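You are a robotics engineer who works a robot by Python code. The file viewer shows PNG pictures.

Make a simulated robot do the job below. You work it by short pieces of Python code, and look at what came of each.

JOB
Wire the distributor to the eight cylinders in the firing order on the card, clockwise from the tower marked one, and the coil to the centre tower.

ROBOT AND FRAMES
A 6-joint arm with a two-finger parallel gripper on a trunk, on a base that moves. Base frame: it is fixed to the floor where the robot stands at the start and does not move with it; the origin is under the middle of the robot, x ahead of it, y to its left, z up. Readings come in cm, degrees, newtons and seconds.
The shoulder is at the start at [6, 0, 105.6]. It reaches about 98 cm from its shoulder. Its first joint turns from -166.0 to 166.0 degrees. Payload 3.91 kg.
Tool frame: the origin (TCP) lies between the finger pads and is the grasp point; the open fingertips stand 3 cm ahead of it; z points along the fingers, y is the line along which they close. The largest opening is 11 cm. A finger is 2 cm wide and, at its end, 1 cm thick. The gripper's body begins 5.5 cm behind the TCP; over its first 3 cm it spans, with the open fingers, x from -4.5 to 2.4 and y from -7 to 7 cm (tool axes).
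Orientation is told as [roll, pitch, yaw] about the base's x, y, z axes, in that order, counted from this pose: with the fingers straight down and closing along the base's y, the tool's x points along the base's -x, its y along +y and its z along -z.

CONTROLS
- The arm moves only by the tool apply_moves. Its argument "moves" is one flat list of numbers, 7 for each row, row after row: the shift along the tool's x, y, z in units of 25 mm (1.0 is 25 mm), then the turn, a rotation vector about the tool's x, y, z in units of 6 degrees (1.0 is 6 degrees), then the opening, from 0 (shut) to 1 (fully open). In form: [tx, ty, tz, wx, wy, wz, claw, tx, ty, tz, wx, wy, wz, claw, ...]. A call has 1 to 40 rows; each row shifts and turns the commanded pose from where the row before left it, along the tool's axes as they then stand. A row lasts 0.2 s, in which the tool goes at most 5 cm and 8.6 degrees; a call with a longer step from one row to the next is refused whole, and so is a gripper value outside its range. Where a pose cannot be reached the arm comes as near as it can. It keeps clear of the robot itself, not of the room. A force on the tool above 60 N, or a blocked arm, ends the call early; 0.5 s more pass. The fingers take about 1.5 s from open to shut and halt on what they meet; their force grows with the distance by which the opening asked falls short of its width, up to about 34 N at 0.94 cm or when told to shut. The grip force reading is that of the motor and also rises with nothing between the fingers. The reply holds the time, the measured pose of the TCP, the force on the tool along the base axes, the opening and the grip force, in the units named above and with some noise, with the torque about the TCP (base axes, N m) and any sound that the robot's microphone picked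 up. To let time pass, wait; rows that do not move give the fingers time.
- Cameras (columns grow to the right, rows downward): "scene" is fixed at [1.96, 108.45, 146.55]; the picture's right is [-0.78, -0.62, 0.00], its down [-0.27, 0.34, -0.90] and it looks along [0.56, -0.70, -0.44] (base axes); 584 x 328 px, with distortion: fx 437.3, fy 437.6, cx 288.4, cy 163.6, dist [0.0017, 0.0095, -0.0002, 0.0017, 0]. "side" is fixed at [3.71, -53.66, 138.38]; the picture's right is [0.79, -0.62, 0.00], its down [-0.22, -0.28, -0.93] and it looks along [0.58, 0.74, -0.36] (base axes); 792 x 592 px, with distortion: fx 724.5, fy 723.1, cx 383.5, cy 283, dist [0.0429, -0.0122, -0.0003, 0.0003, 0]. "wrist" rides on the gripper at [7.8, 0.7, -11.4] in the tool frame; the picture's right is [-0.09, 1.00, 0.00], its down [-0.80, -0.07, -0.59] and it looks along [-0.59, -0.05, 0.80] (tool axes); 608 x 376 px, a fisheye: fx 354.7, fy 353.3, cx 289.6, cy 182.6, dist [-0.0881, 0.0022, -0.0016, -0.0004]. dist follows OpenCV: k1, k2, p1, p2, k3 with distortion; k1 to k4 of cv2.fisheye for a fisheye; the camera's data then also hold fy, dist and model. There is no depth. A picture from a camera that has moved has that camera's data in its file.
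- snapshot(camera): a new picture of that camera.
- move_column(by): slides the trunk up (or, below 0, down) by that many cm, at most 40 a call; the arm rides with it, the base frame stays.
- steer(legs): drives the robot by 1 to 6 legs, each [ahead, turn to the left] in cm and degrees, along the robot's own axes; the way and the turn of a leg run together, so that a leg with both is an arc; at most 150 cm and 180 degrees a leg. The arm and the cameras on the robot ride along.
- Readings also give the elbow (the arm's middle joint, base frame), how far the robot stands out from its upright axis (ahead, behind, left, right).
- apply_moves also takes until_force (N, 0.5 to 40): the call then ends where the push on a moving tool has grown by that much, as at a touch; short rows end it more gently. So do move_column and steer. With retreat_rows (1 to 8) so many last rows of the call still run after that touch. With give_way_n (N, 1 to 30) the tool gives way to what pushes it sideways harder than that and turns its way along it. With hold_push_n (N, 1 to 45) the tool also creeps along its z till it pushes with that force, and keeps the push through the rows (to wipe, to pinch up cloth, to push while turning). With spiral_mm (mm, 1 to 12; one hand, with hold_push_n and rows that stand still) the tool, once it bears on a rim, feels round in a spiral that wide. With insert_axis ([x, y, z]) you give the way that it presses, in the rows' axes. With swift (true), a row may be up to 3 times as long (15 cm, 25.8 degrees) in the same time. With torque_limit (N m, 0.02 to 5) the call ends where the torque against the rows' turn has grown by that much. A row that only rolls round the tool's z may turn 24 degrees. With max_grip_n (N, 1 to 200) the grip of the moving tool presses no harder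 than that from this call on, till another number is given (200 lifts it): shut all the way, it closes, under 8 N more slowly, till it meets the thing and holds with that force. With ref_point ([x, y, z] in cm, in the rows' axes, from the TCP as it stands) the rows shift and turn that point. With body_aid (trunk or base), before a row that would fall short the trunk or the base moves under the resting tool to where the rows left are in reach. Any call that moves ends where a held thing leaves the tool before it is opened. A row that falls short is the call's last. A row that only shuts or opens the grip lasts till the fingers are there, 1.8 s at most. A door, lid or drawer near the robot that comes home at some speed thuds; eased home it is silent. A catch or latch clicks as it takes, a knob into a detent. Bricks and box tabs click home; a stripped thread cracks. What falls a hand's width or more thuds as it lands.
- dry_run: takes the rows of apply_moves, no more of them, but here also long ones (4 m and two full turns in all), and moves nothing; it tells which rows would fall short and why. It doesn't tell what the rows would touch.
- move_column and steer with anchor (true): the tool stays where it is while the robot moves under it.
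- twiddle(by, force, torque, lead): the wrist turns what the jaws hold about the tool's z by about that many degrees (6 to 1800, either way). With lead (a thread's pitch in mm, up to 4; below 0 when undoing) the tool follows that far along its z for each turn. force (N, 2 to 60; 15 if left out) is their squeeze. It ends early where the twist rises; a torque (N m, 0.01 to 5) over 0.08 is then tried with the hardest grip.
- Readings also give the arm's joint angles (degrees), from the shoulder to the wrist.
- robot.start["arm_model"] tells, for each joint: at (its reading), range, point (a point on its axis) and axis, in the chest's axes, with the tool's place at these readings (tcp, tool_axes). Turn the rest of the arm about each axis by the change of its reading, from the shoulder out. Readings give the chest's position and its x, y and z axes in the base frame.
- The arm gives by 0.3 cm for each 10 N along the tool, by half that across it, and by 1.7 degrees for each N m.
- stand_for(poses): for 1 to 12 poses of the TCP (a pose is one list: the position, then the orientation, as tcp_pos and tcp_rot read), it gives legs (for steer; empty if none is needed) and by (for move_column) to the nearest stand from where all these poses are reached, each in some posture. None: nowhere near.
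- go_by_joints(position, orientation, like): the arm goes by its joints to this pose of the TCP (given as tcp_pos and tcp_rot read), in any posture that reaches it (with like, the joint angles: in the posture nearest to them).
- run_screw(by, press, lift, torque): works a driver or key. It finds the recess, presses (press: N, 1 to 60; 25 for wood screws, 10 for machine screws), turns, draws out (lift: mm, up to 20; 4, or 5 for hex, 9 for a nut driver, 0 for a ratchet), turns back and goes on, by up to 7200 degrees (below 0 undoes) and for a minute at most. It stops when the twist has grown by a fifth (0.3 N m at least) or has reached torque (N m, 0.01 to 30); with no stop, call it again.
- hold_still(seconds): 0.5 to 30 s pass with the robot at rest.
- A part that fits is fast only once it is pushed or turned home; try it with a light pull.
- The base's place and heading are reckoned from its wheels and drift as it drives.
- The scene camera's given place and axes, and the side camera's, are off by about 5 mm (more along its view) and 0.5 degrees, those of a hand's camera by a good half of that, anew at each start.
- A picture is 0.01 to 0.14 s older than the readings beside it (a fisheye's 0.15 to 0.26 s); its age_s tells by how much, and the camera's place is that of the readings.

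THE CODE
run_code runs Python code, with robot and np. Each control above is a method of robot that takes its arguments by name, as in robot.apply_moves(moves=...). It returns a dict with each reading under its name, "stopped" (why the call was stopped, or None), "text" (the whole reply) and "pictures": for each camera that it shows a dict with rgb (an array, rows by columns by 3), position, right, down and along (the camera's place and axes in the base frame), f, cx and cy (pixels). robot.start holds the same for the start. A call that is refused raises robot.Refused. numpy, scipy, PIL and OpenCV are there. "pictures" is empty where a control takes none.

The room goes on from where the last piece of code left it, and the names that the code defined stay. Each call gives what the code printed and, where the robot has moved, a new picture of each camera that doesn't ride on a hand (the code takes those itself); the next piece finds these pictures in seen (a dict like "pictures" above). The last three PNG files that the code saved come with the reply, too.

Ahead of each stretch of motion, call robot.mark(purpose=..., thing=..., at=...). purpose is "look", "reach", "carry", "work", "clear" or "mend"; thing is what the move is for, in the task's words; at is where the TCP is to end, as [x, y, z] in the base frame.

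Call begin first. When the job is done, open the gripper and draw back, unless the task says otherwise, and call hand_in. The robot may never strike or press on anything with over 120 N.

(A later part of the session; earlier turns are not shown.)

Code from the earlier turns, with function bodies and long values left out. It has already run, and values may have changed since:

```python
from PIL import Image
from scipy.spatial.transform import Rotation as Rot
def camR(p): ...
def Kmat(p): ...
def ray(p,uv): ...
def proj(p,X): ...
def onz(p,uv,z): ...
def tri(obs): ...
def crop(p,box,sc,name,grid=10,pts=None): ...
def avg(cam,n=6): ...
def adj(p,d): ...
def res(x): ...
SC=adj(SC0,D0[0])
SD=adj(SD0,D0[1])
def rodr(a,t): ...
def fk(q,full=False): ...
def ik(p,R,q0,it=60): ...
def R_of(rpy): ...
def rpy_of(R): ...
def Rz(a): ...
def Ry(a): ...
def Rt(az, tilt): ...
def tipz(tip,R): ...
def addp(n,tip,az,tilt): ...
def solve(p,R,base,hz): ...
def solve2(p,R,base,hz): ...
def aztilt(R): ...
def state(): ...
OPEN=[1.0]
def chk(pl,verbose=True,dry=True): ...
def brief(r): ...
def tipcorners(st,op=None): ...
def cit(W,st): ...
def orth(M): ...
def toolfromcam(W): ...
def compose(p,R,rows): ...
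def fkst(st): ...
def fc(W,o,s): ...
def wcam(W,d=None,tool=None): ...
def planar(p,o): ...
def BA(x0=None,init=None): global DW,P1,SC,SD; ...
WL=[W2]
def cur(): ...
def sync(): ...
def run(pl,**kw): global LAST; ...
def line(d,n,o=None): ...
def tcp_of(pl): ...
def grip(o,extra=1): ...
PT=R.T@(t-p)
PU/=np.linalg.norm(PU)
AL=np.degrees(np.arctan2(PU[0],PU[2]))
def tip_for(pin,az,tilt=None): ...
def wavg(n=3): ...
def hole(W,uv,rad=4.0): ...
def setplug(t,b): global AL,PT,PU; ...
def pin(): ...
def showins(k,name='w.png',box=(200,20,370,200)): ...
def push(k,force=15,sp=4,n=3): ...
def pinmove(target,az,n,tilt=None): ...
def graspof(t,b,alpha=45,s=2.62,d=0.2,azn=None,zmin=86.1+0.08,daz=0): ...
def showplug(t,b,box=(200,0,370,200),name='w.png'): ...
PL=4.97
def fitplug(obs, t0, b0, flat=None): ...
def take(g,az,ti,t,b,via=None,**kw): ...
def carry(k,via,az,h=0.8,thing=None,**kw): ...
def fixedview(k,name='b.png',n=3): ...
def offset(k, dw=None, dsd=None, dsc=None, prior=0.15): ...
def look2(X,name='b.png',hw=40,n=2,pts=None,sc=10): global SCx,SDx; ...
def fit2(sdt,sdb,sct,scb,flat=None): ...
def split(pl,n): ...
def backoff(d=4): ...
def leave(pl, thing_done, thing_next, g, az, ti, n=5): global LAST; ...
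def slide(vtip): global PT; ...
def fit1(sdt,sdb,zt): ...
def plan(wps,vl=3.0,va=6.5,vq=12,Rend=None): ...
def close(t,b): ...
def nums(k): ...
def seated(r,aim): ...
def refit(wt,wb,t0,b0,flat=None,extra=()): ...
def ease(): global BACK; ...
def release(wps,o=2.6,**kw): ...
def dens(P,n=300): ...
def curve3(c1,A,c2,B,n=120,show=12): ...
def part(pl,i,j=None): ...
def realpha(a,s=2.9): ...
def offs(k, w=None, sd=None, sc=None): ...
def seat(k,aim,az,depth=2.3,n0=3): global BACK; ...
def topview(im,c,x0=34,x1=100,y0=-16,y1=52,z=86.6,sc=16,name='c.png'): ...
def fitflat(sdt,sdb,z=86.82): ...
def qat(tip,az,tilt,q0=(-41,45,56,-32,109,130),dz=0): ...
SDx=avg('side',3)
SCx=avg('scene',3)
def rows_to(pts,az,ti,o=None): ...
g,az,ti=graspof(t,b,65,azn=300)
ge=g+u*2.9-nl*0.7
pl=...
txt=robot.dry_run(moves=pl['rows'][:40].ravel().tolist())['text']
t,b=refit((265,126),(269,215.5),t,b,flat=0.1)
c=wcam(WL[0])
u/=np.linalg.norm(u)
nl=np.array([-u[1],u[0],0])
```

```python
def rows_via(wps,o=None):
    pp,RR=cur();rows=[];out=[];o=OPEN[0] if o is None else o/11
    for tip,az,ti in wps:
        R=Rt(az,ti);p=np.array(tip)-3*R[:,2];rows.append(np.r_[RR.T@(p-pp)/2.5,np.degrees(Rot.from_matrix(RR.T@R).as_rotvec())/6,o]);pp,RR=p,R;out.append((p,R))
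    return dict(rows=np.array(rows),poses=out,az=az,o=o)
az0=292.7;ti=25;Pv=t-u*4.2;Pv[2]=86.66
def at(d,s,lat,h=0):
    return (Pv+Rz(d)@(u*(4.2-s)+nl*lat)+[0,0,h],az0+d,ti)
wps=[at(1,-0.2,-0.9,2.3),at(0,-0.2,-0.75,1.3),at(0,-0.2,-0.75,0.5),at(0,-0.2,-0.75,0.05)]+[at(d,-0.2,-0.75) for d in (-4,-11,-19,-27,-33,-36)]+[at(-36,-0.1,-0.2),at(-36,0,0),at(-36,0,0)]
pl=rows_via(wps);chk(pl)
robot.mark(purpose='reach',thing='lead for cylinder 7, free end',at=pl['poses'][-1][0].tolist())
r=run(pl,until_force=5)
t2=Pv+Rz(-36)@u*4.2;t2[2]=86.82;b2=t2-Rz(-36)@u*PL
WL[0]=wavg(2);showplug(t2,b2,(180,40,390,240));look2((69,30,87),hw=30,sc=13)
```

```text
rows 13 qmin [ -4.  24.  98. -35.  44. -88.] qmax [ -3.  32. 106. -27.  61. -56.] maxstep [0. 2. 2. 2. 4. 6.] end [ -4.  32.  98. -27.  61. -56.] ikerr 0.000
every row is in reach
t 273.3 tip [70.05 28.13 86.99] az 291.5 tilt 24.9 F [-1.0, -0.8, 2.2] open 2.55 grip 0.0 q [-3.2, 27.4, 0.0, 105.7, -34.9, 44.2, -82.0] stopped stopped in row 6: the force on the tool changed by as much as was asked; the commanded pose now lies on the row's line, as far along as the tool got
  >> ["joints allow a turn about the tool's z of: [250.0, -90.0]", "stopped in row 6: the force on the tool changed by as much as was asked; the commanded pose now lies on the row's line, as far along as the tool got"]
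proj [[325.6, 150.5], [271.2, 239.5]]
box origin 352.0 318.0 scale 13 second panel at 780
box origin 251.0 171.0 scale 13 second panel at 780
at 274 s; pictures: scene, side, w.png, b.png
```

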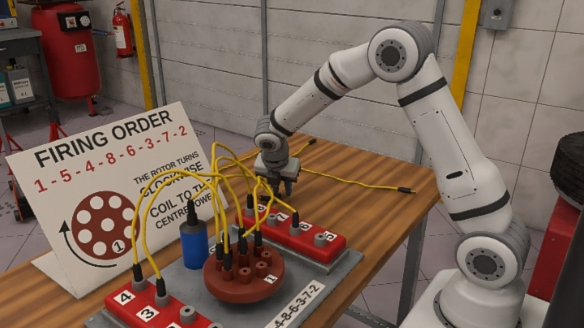

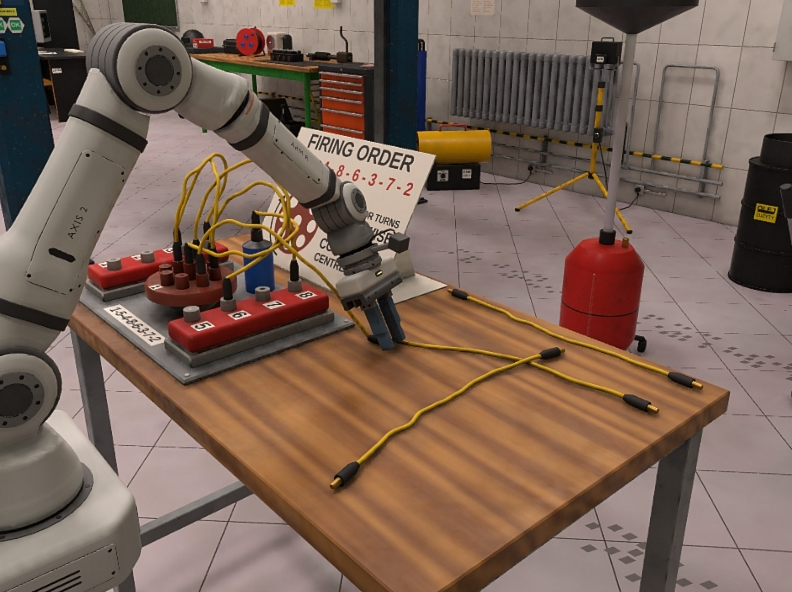

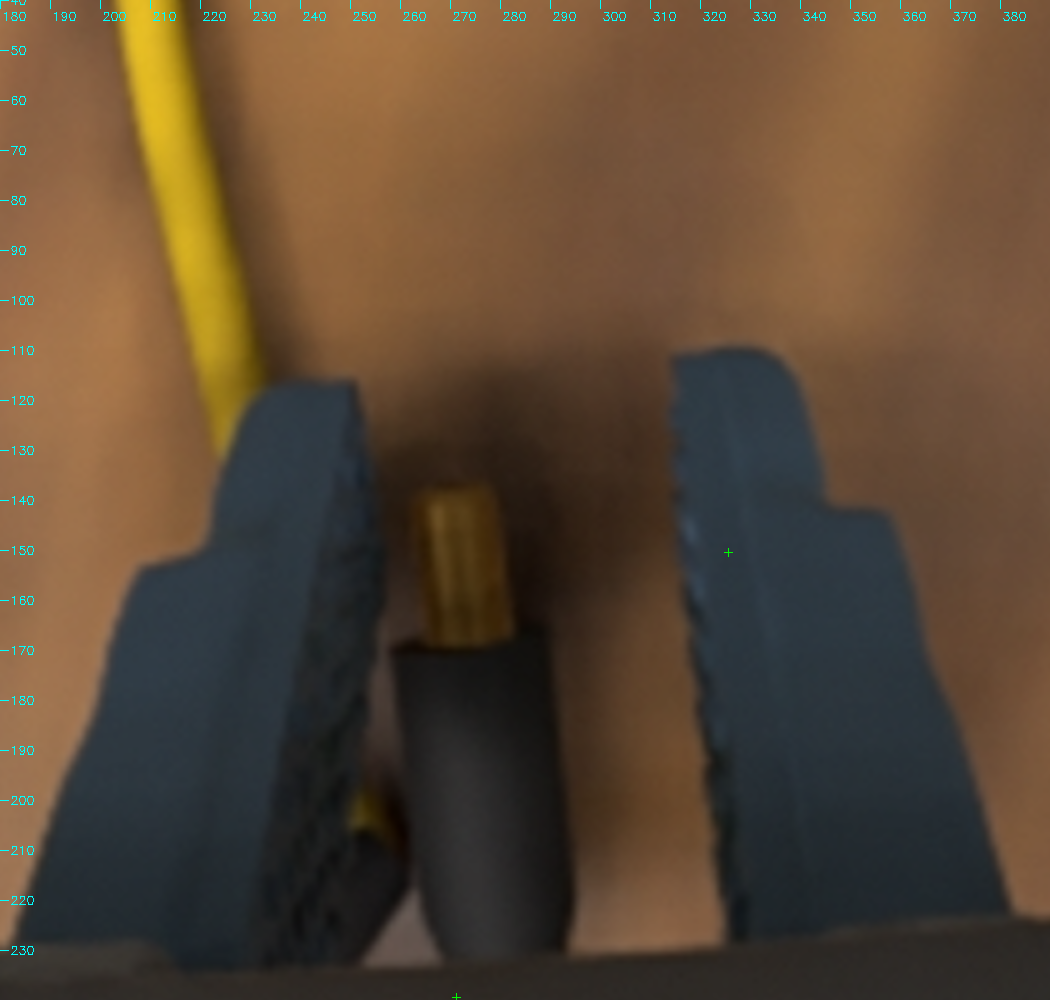

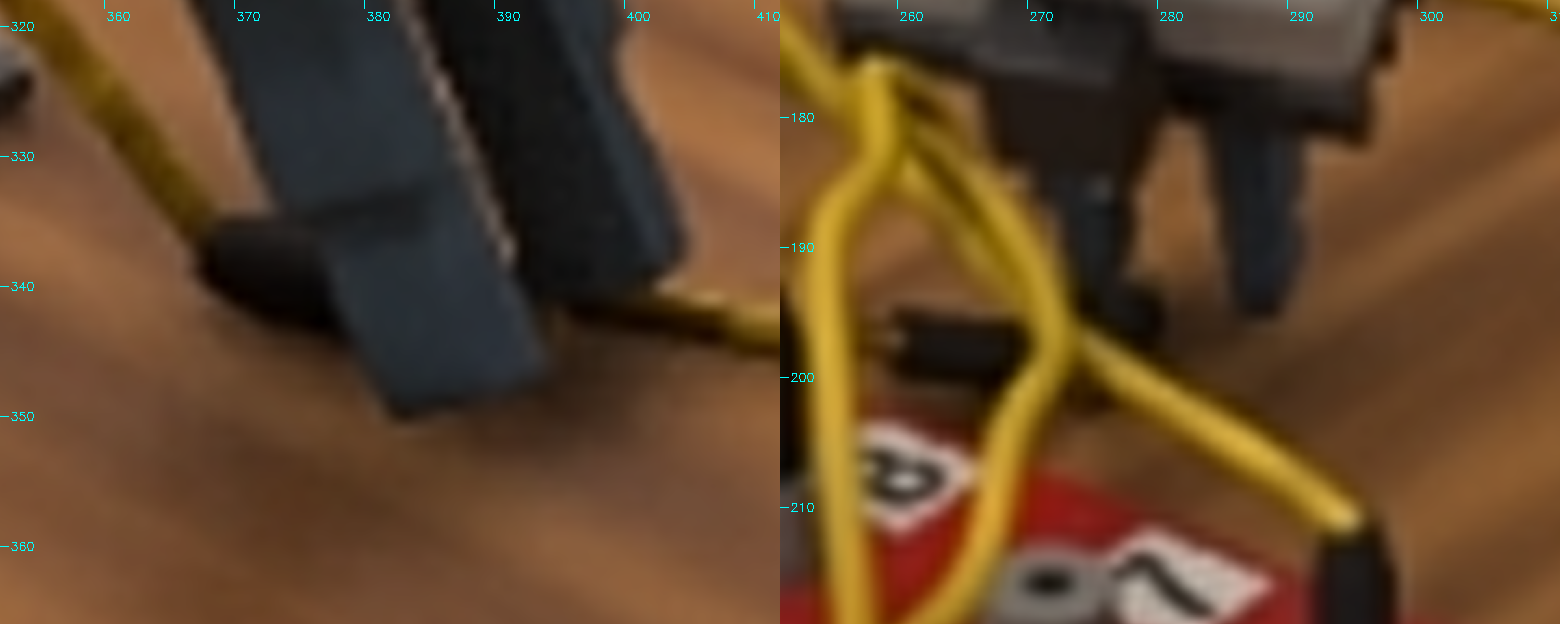

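```python
wps=[at(-2,-0.1,-0.75,0.62),at(-8,-0.1,-0.75,0.6),at(-15,-0.1,-0.75,0.45),at(-23,-0.1,-0.75,0.2),at(-31,-0.1,-0.75,0.12),at(-38,-0.1,-0.75,0.12),at(-43,-0.1,-0.75,0.12),at(-43,0,-0.3,0.12),at(-42,0,0,0.12),at(-42,0,0,0.12)]
pl=rows_via(wps)
robot.mark(purpose='reach',thing='lead for cylinder 7, free end',at=pl['poses'][-1][0].tolist())
r=run(pl,until_force=6)
t2=Pv+Rz(-42)@u*4.2;t2[2]=86.82;b2=t2-Rz(-42)@u*PL
WL[0]=wavg(2);showplug(t2,b2,(180,40,390,240));look2((69,30,87),hw=30,sc=13)
```

```text
t 276.4 tip [67.71 28.6  86.63] az 251.0 tilt 25.2 F [0.2, -0.3, -0.4] open 2.58 grip 0.0 q [-3.5, 33.3, 0.0, 95.8, -25.5, 64.2, -52.1] stopped None
  >> ["joints allow a turn about the tool's z of: [220.0, -120.0]"]
  err [ 0.08  0.07 -0.15] [-0.08  0.29  0.26]
proj [[285.4, 130.2], [293.8, 237.5]]
box origin 352.0 318.0 scale 13 second panel at 780
box origin 251.0 171.0 scale 13 second panel at 780
at 276 s; pictures: scene, side, w.png, b.png
```

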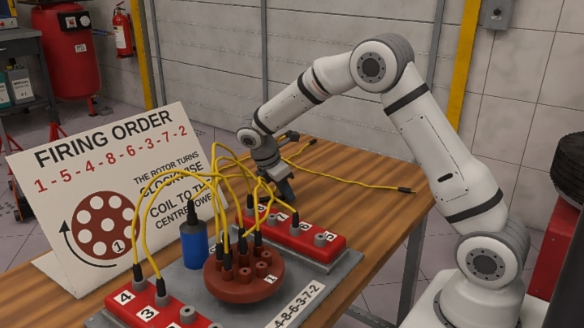

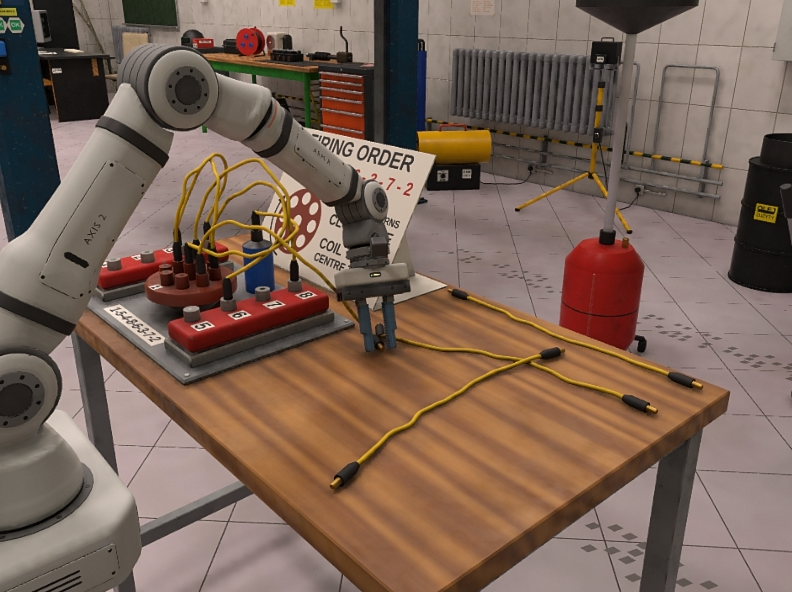

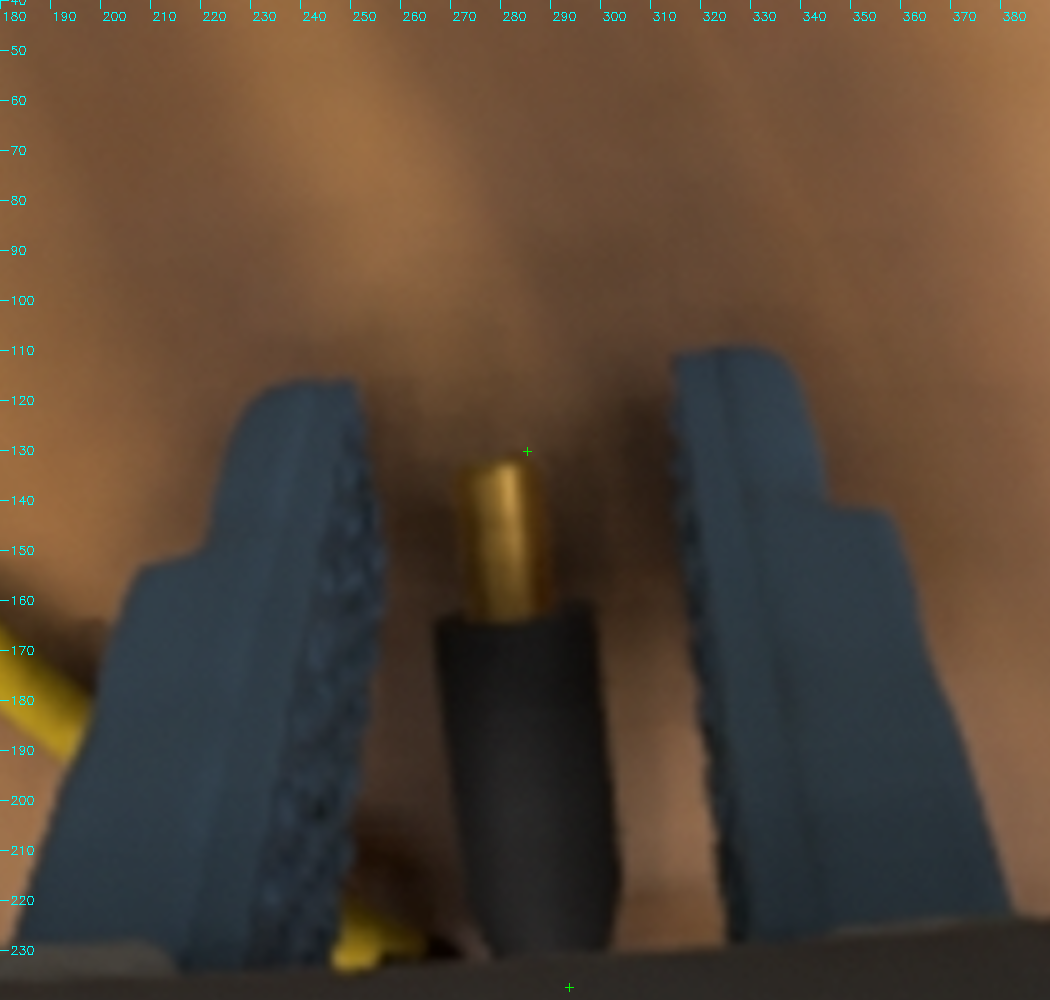

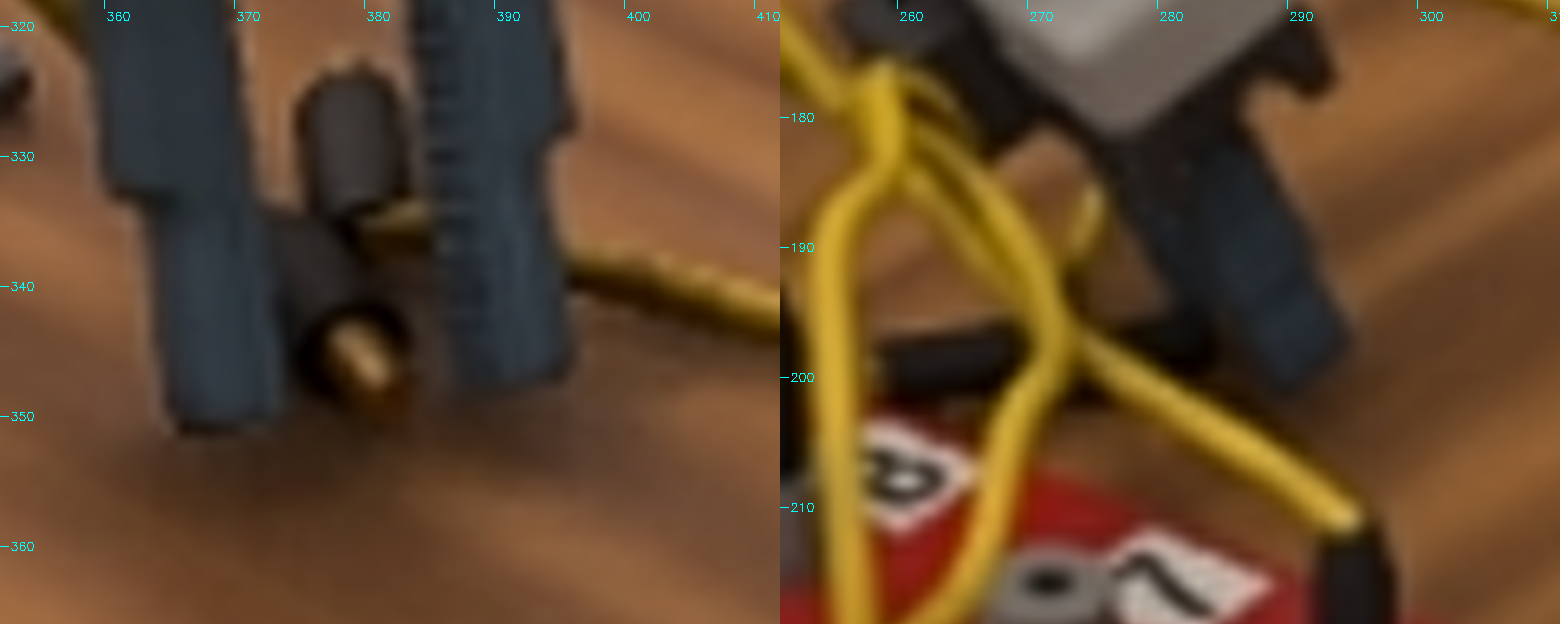

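```python
c=wcam(WL[0]);t=onz(c,(279.5,132),86.82);m=onz(c,(287.8,215),86.82);u=(t-m)/np.linalg.norm(t-m);b=t-u*PL;nl=np.array([-u[1],u[0],0])
for p in ((255,227),(190,177)):
    X=onz(c,p,86.5);print(X,'s %.2f lat %.2f'%((t-X)@u,(X-t)@nl))
g,az,ti=graspof(t,b,65,azn=260,s=2.55)
tip=state()[0]
pl=rows_to([tip+(g-tip)*f+[0,0,0.06] for f in (0.15,0.45,0.75,0.95,1,1)],az,ti,o=2.15)
r=run(pl,until_force=6)
if not r['stopped']:
    print(close(t,b))
WL[0]=wavg(2);p,R=cur();showplug(p+R@PT,p+R@(PT-PL*PU))
```

```text
[70.82 32.14 86.5 ] s 4.36 lat 1.63
[72.68 28.7  86.5 ] s 1.67 lat 4.47
grasp [68.71 30.93 86.62] az 251.8 tilt 25.0 pitch -0.0 depth 0.20
t 278.2 tip [68.67 30.94 86.79] az 251.8 tilt 25.1 F [0.5, 0.1, 0.4] open 2.18 grip 0.1 q [-5.7, 34.6, 0.0, 93.4, -24.7, 65.6, -51.6] stopped None
  >> ["joints allow a turn about the tool's z of: [220.0, -120.0]"]
  err [-0.03  0.01  0.11] [ 0.02  0.22 -0.07]
t 278.9 tip [68.67 30.95 86.79] az 251.8 tilt 25.1 F [-0.1, -0.5, 0.3] open 1.33 grip 33.7 q [-5.7, 34.6, 0.0, 93.3, -24.7, 65.7, -51.6] stopped None
  >> ['mean force: [-0.38, -0.04, 0.16]', "joints allow a turn about the tool's z of: [220.0, -120.0]"]
alpha 64.94606349317564
[2.33 0.02 4.06] [-2.17  0.02  1.96]
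True
proj [[280.6, 75.3], [289.5, 184.9]]
at 279 s; pictures: scene, side, w.png
```

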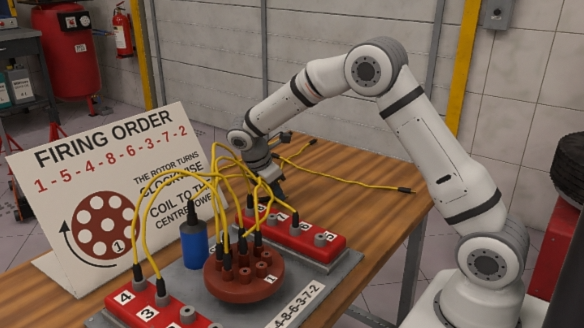

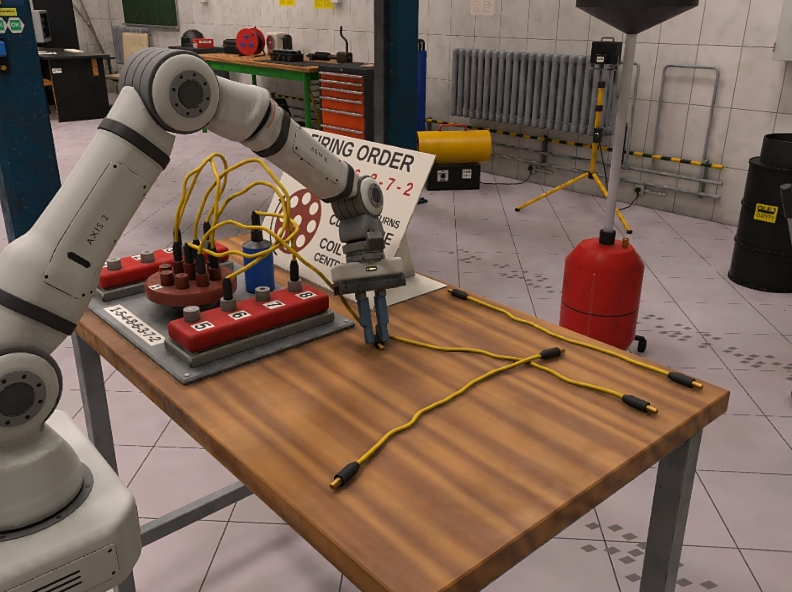

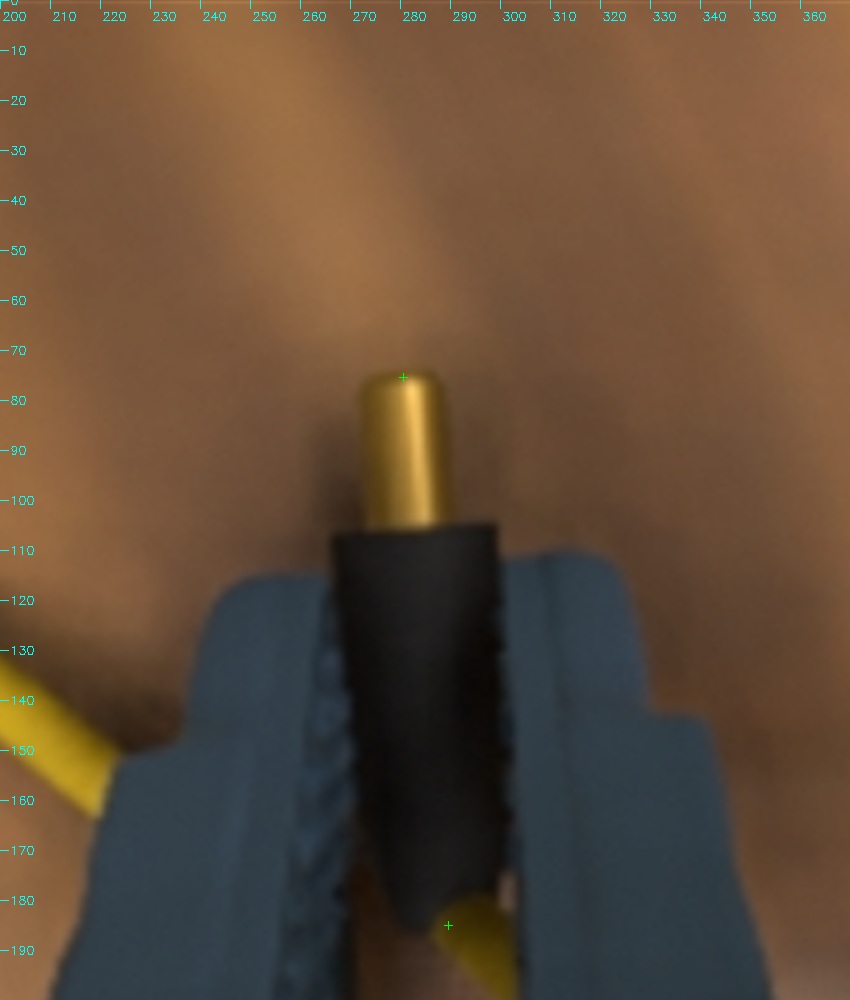

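```python
slide(74.3)
S=P1['7'];a=268
via=[((68,30.5,93),253,18),((63,34,108),260,-25),((58.3,41.5,106),a,-58),(tip_for(S+[0.1,-3.6,2.6],a),a,-AL),(tip_for(S+[0,-1.6,1.05],a),a,-AL)]
pl=carry('7',via,a,thing='lead from the seventh tower, to cylinder 7')
if 'every row' in robot.dry_run(moves=pl['rows'].ravel().tolist())['text']:
    run(pl);WL[0]=wavg(2);showins('7');fixedview('7');nums('7')
```

```text
slide 0.05
rows 21 qmin [  -6.    9.   93.  -25.   66. -141.] qmax [ 17.  35. 124.  68.  83. -52.] maxstep [3. 3. 4. 6. 2. 6.] end [  11.   18.  124.   68.   75. -141.] ikerr 0.000
every row is in reach
t 283.8 tip [57.15 47.62 97.13] az 267.8 tilt -65.0 F [1.2, -0.2, 0.1] open 1.33 grip 33.8 q [11.0, 18.2, 0.0, 123.7, 68.6, 74.8, -140.8] stopped None
  >> ["joints allow a turn about the tool's z of: [310.0, -30.0]"]
  err [-0.14  0.17 -0.08] [ 0.03 -0.11 -0.25]
pin-socket [-0.12  0.18  0.72]
[[260.62, 284.29], [262.03, 288.47]]
[[271.37, 213.77], [271.54, 216.01]]
wrist pin, hole [[281.2, 75.0], [276.9, 59.3]]
at 285 s; pictures: scene, side, w.png, b.png
```

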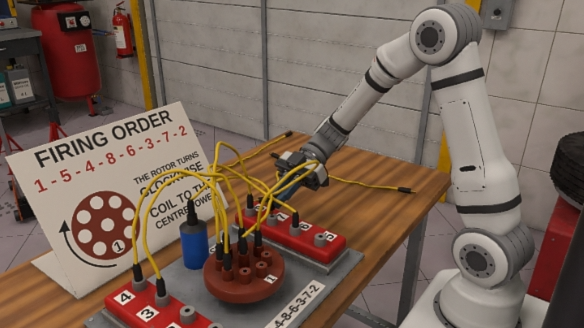

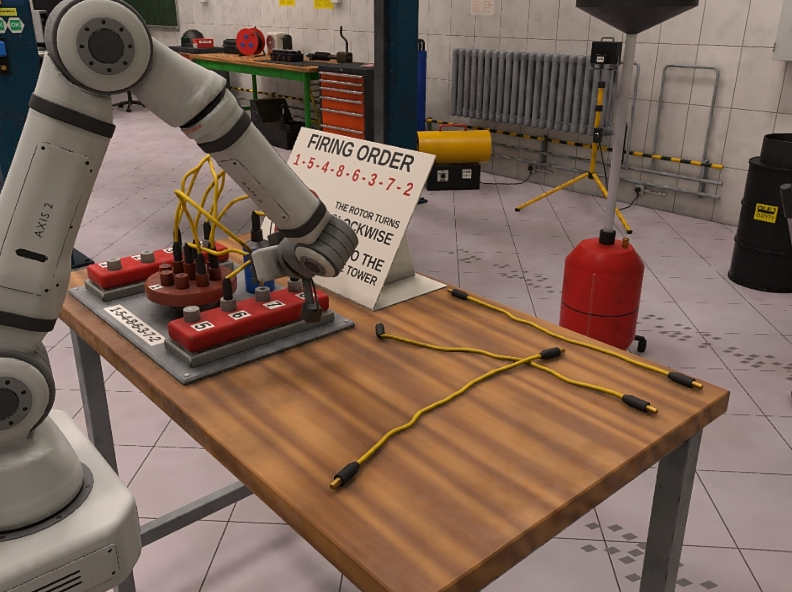

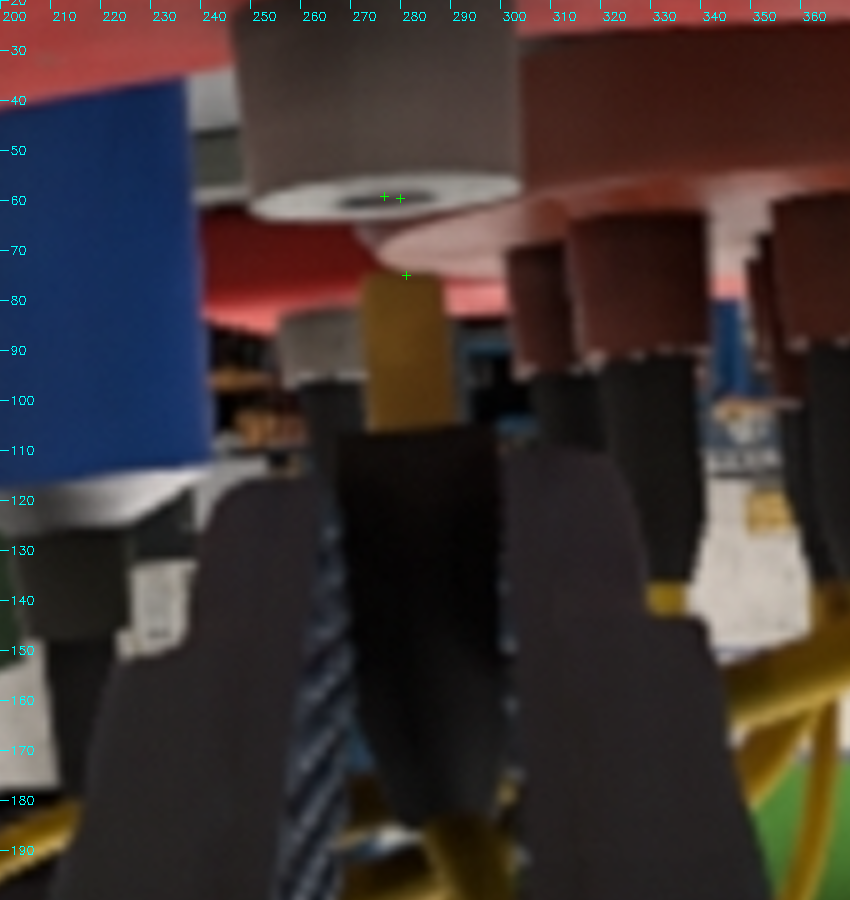

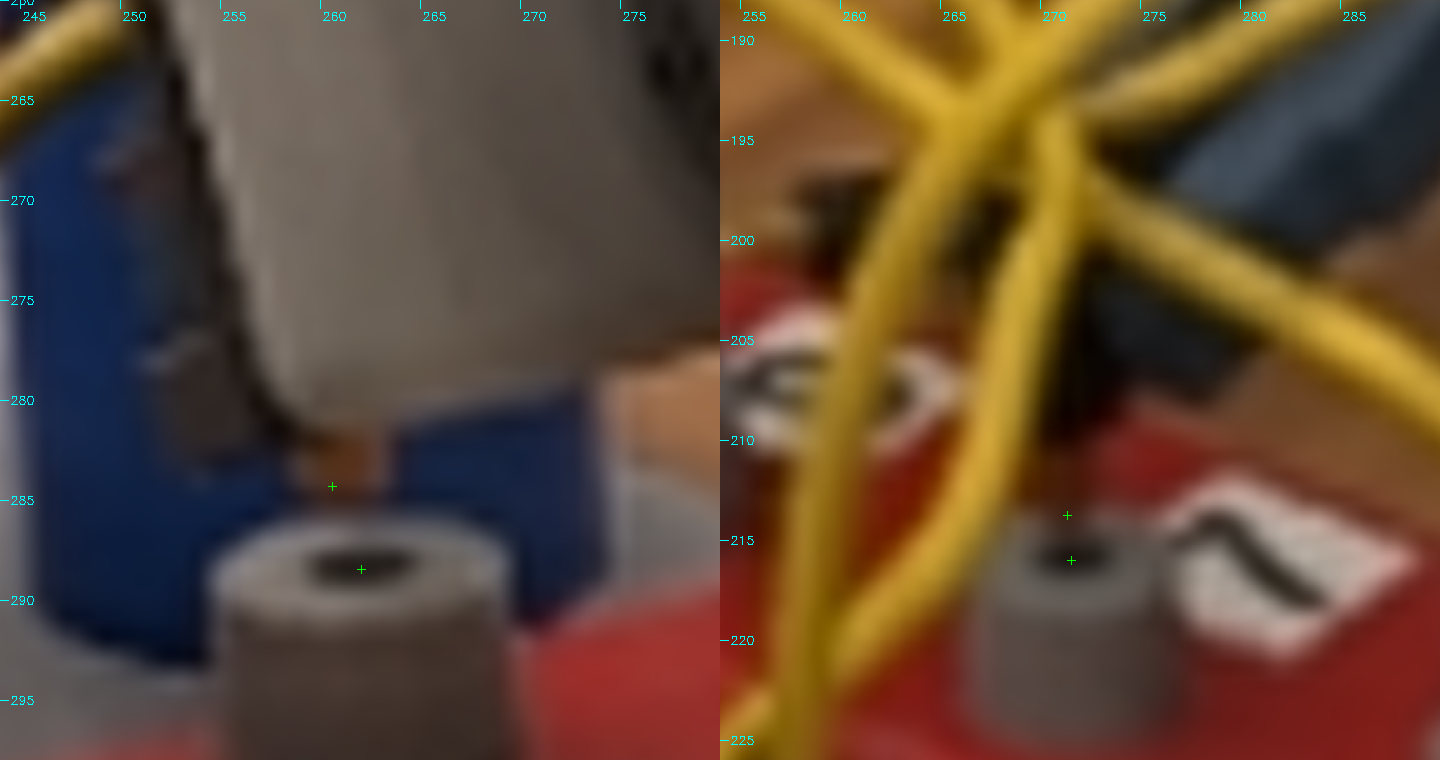

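```python
aim=offs('7',w=(280.4,277.2),sd=(261.1,262.05))
r=seat('7',aim,268,n0=2);print(seated(r,aim))
look2((52,53,103),hw=70,sc=6);WL[0]=wavg(1);crop(WL[0],(0,0,608,376),2,'w.png',50);
```

```text
d [np.float64(-1.0703719695611085), np.float64(0.46045212482005127), None]
delta [ 0.04 -0.05] true offset [-0.07  0.12]
t 285.4 tip [57.4  47.54 96.63] az 268.3 tilt -64.9 F [1.0, -0.2, -0.5] open 1.33 grip 34.0 q [11.1, 19.1, 0.0, 123.3, 68.4, 75.0, -141.3] stopped None
  >> ["joints allow a turn about the tool's z of: [310.0, -30.0]"]
  err [ 0.19  0.03 -0.03] [-0.03 -0.    0.29]
  off [0.17 0.03 0.22]
t 287.3 tip [57.31 47.41 94.9 ] az 268.1 tilt -66.6 F [3.3, 4.2, 27.7] open 1.33 grip 33.8 q [11.6, 21.7, 0.0, 124.2, 70.1, 75.0, -145.5] stopped None
  >> ["joints allow a turn about the tool's z of: [310.0, -20.0]", 'heard: snap']
  err [ 0.08 -0.13  0.71] [ 1.65 -0.57  0.13]
pin-socket [ 0.11 -0.02 -1.51]
True
box origin 143.0 177.0 scale 6 second panel at 840
box origin 202.0 142.0 scale 6 second panel at 840
at 288 s; pictures: scene, side, b.png, w.png
```

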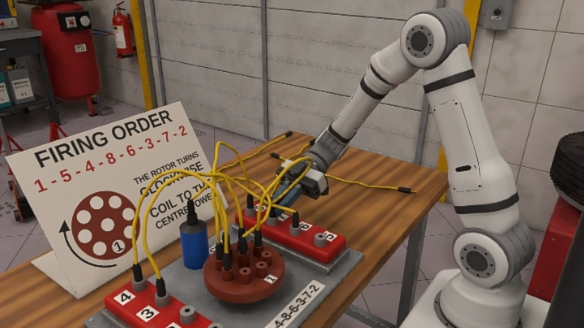

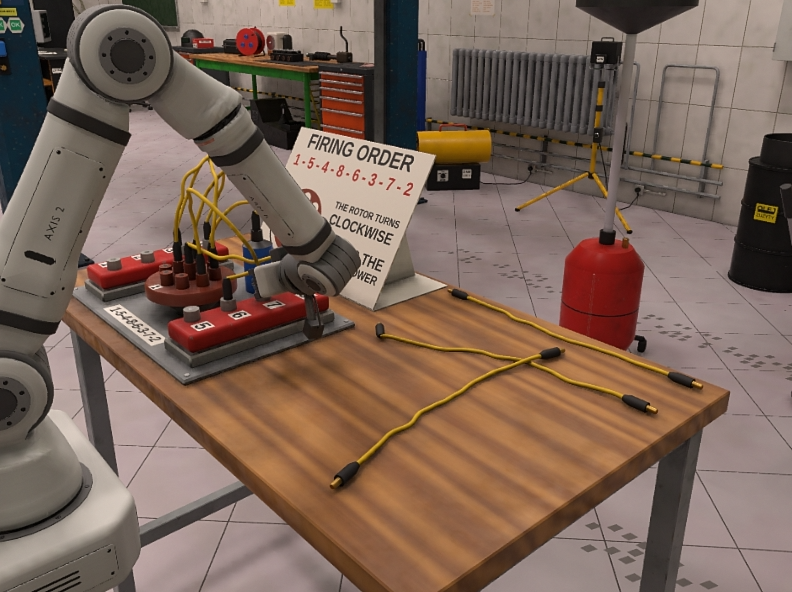

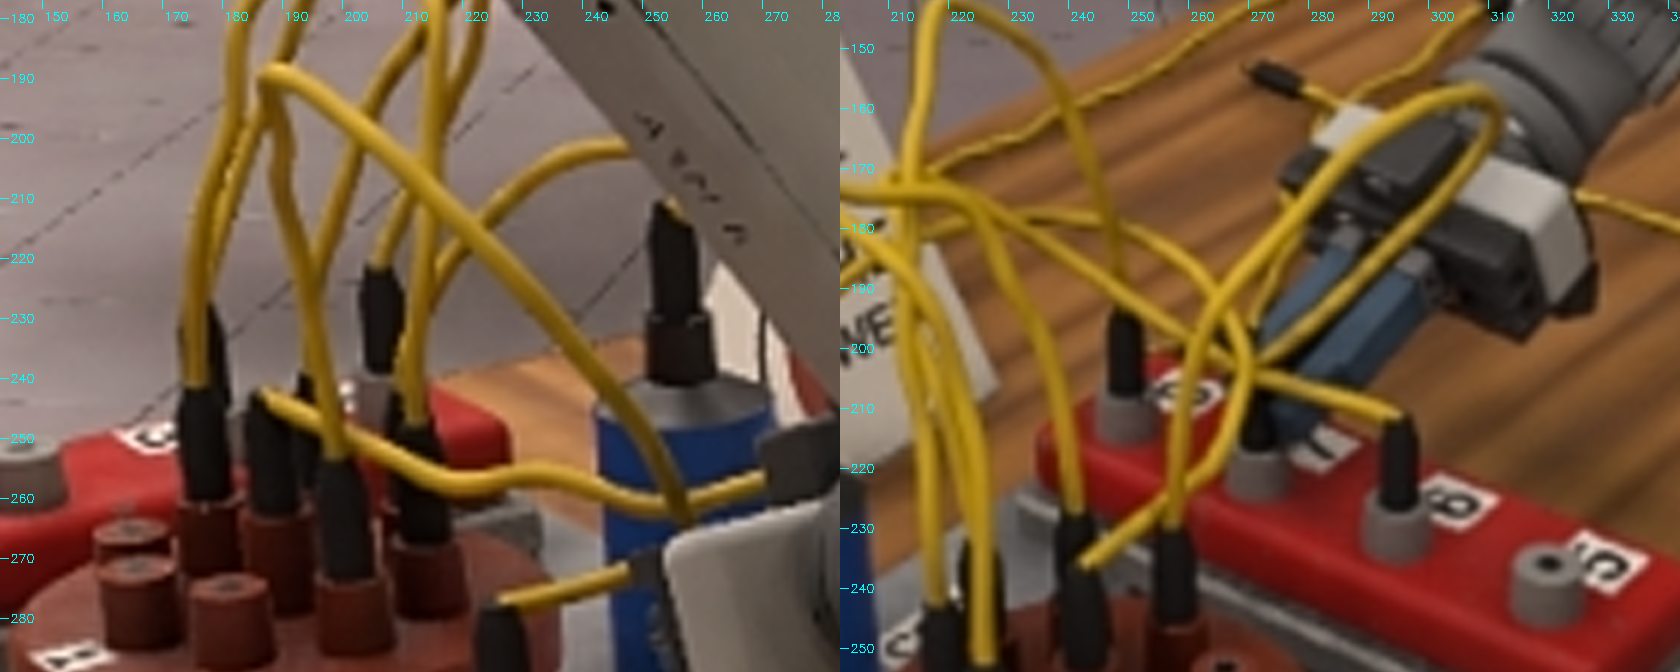

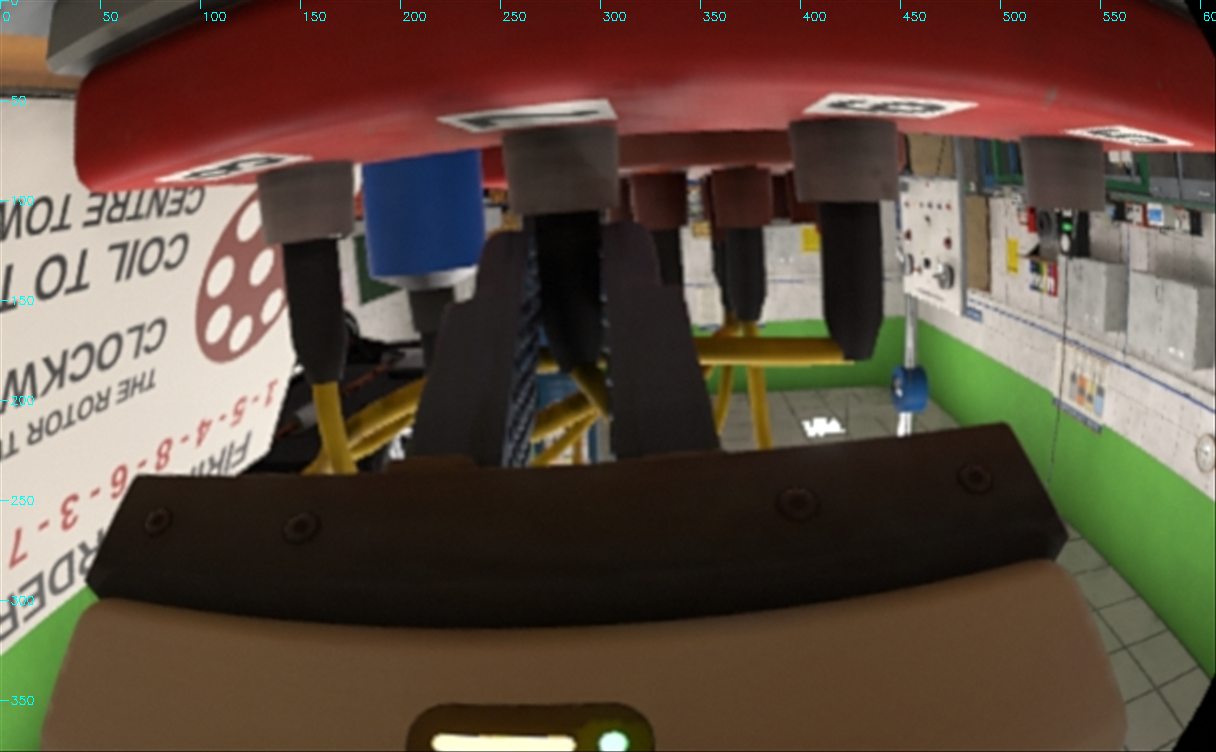

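```python
a=crop(SDx,(320,455,370,495),16,None,5);c=crop(SCx,(392,178,422,202),26.67,None,5)
Image.fromarray(np.hstack([a[:640],c[:640]])).save('a.png')
```

```text
at 288 s; pictures: a.png
```

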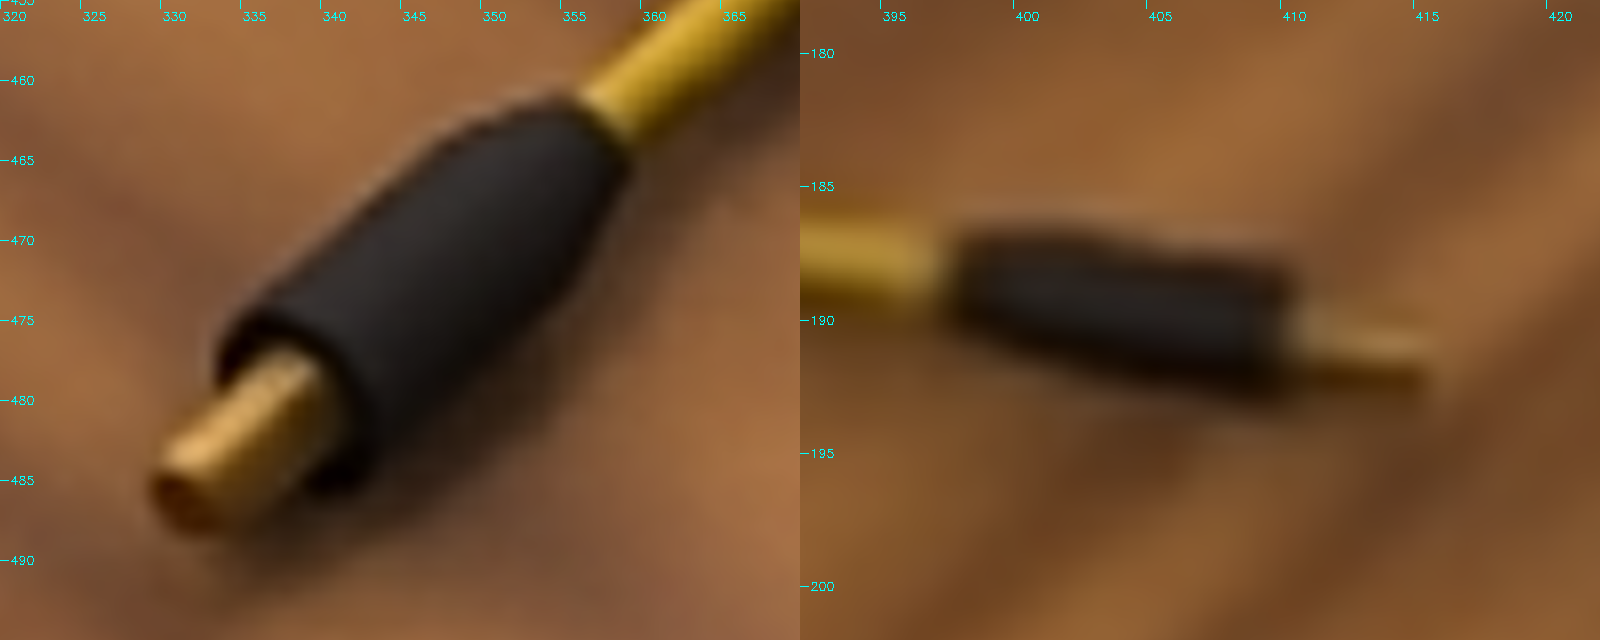

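```python
t,b=fit2((331.5,486.5),(357.3,463.3),(415.7,191.5),(397.4,188.2),flat=0.1)
g,az,ti=graspof(t,b,48,azn=200)
pl=release([backoff(4),((55.5,36,100),258,-48,3.0),((48.5,16,98),218,8),(g+[1.5,0.8,3.5],az,ti)],o=2.3)
txt=robot.dry_run(moves=pl['rows'][:40].ravel().tolist())['text'];print(txt,len(pl['rows']))
if 'every row' in txt:
    r=leave(pl,'lead for cylinder 7, plug in cylinder 7','lead for cylinder 2, distributor end',g,az,ti)
    WL[0]=wavg(2);showplug(t,b);look2((53,54,103),hw=70,sc=6)
```

```text
tip [41.8   4.46 86.77] back [46.52  6.01 86.92] res [ 0.2 -0.2 -0.2  0.3 -0.2  0.4  0.  -0.1 -0.   0.3 -0.3]
grasp [44.29  5.28 86.83] az 198.2 tilt 40.3 pitch 1.7 depth 0.02
rows 24 qmin [  12.   -3.  107.  -28.   58. -146.] qmax [ 28.  27. 124.  70.  79. -31.] maxstep [3. 5. 2. 6. 3. 7.] end [ 28.  27. 107. -28.  79. -31.] ikerr 0.000
every row is in reach 27
t 294.3 tip [45.69  5.59 90.21] az 198.0 tilt 40.0 F [0.4, -0.2, 0.1] open 2.99 grip 0.0 q [28.3, 26.5, 0.0, 107.3, -27.5, 78.4, -31.3] stopped None
  >> ["joints allow a turn about the tool's z of: [200.0, -140.0]"]
  err [-0.11 -0.51 -0.1 ] [ 0.27 -0.23 -0.25]
proj [[286.5, 75.2], [292.9, 161.0]]
box origin 146.0 175.0 scale 6 second panel at 840
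box origin 195.0 142.0 scale 6 second panel at 840
at 294 s; pictures: scene, side, w.png, b.png
```

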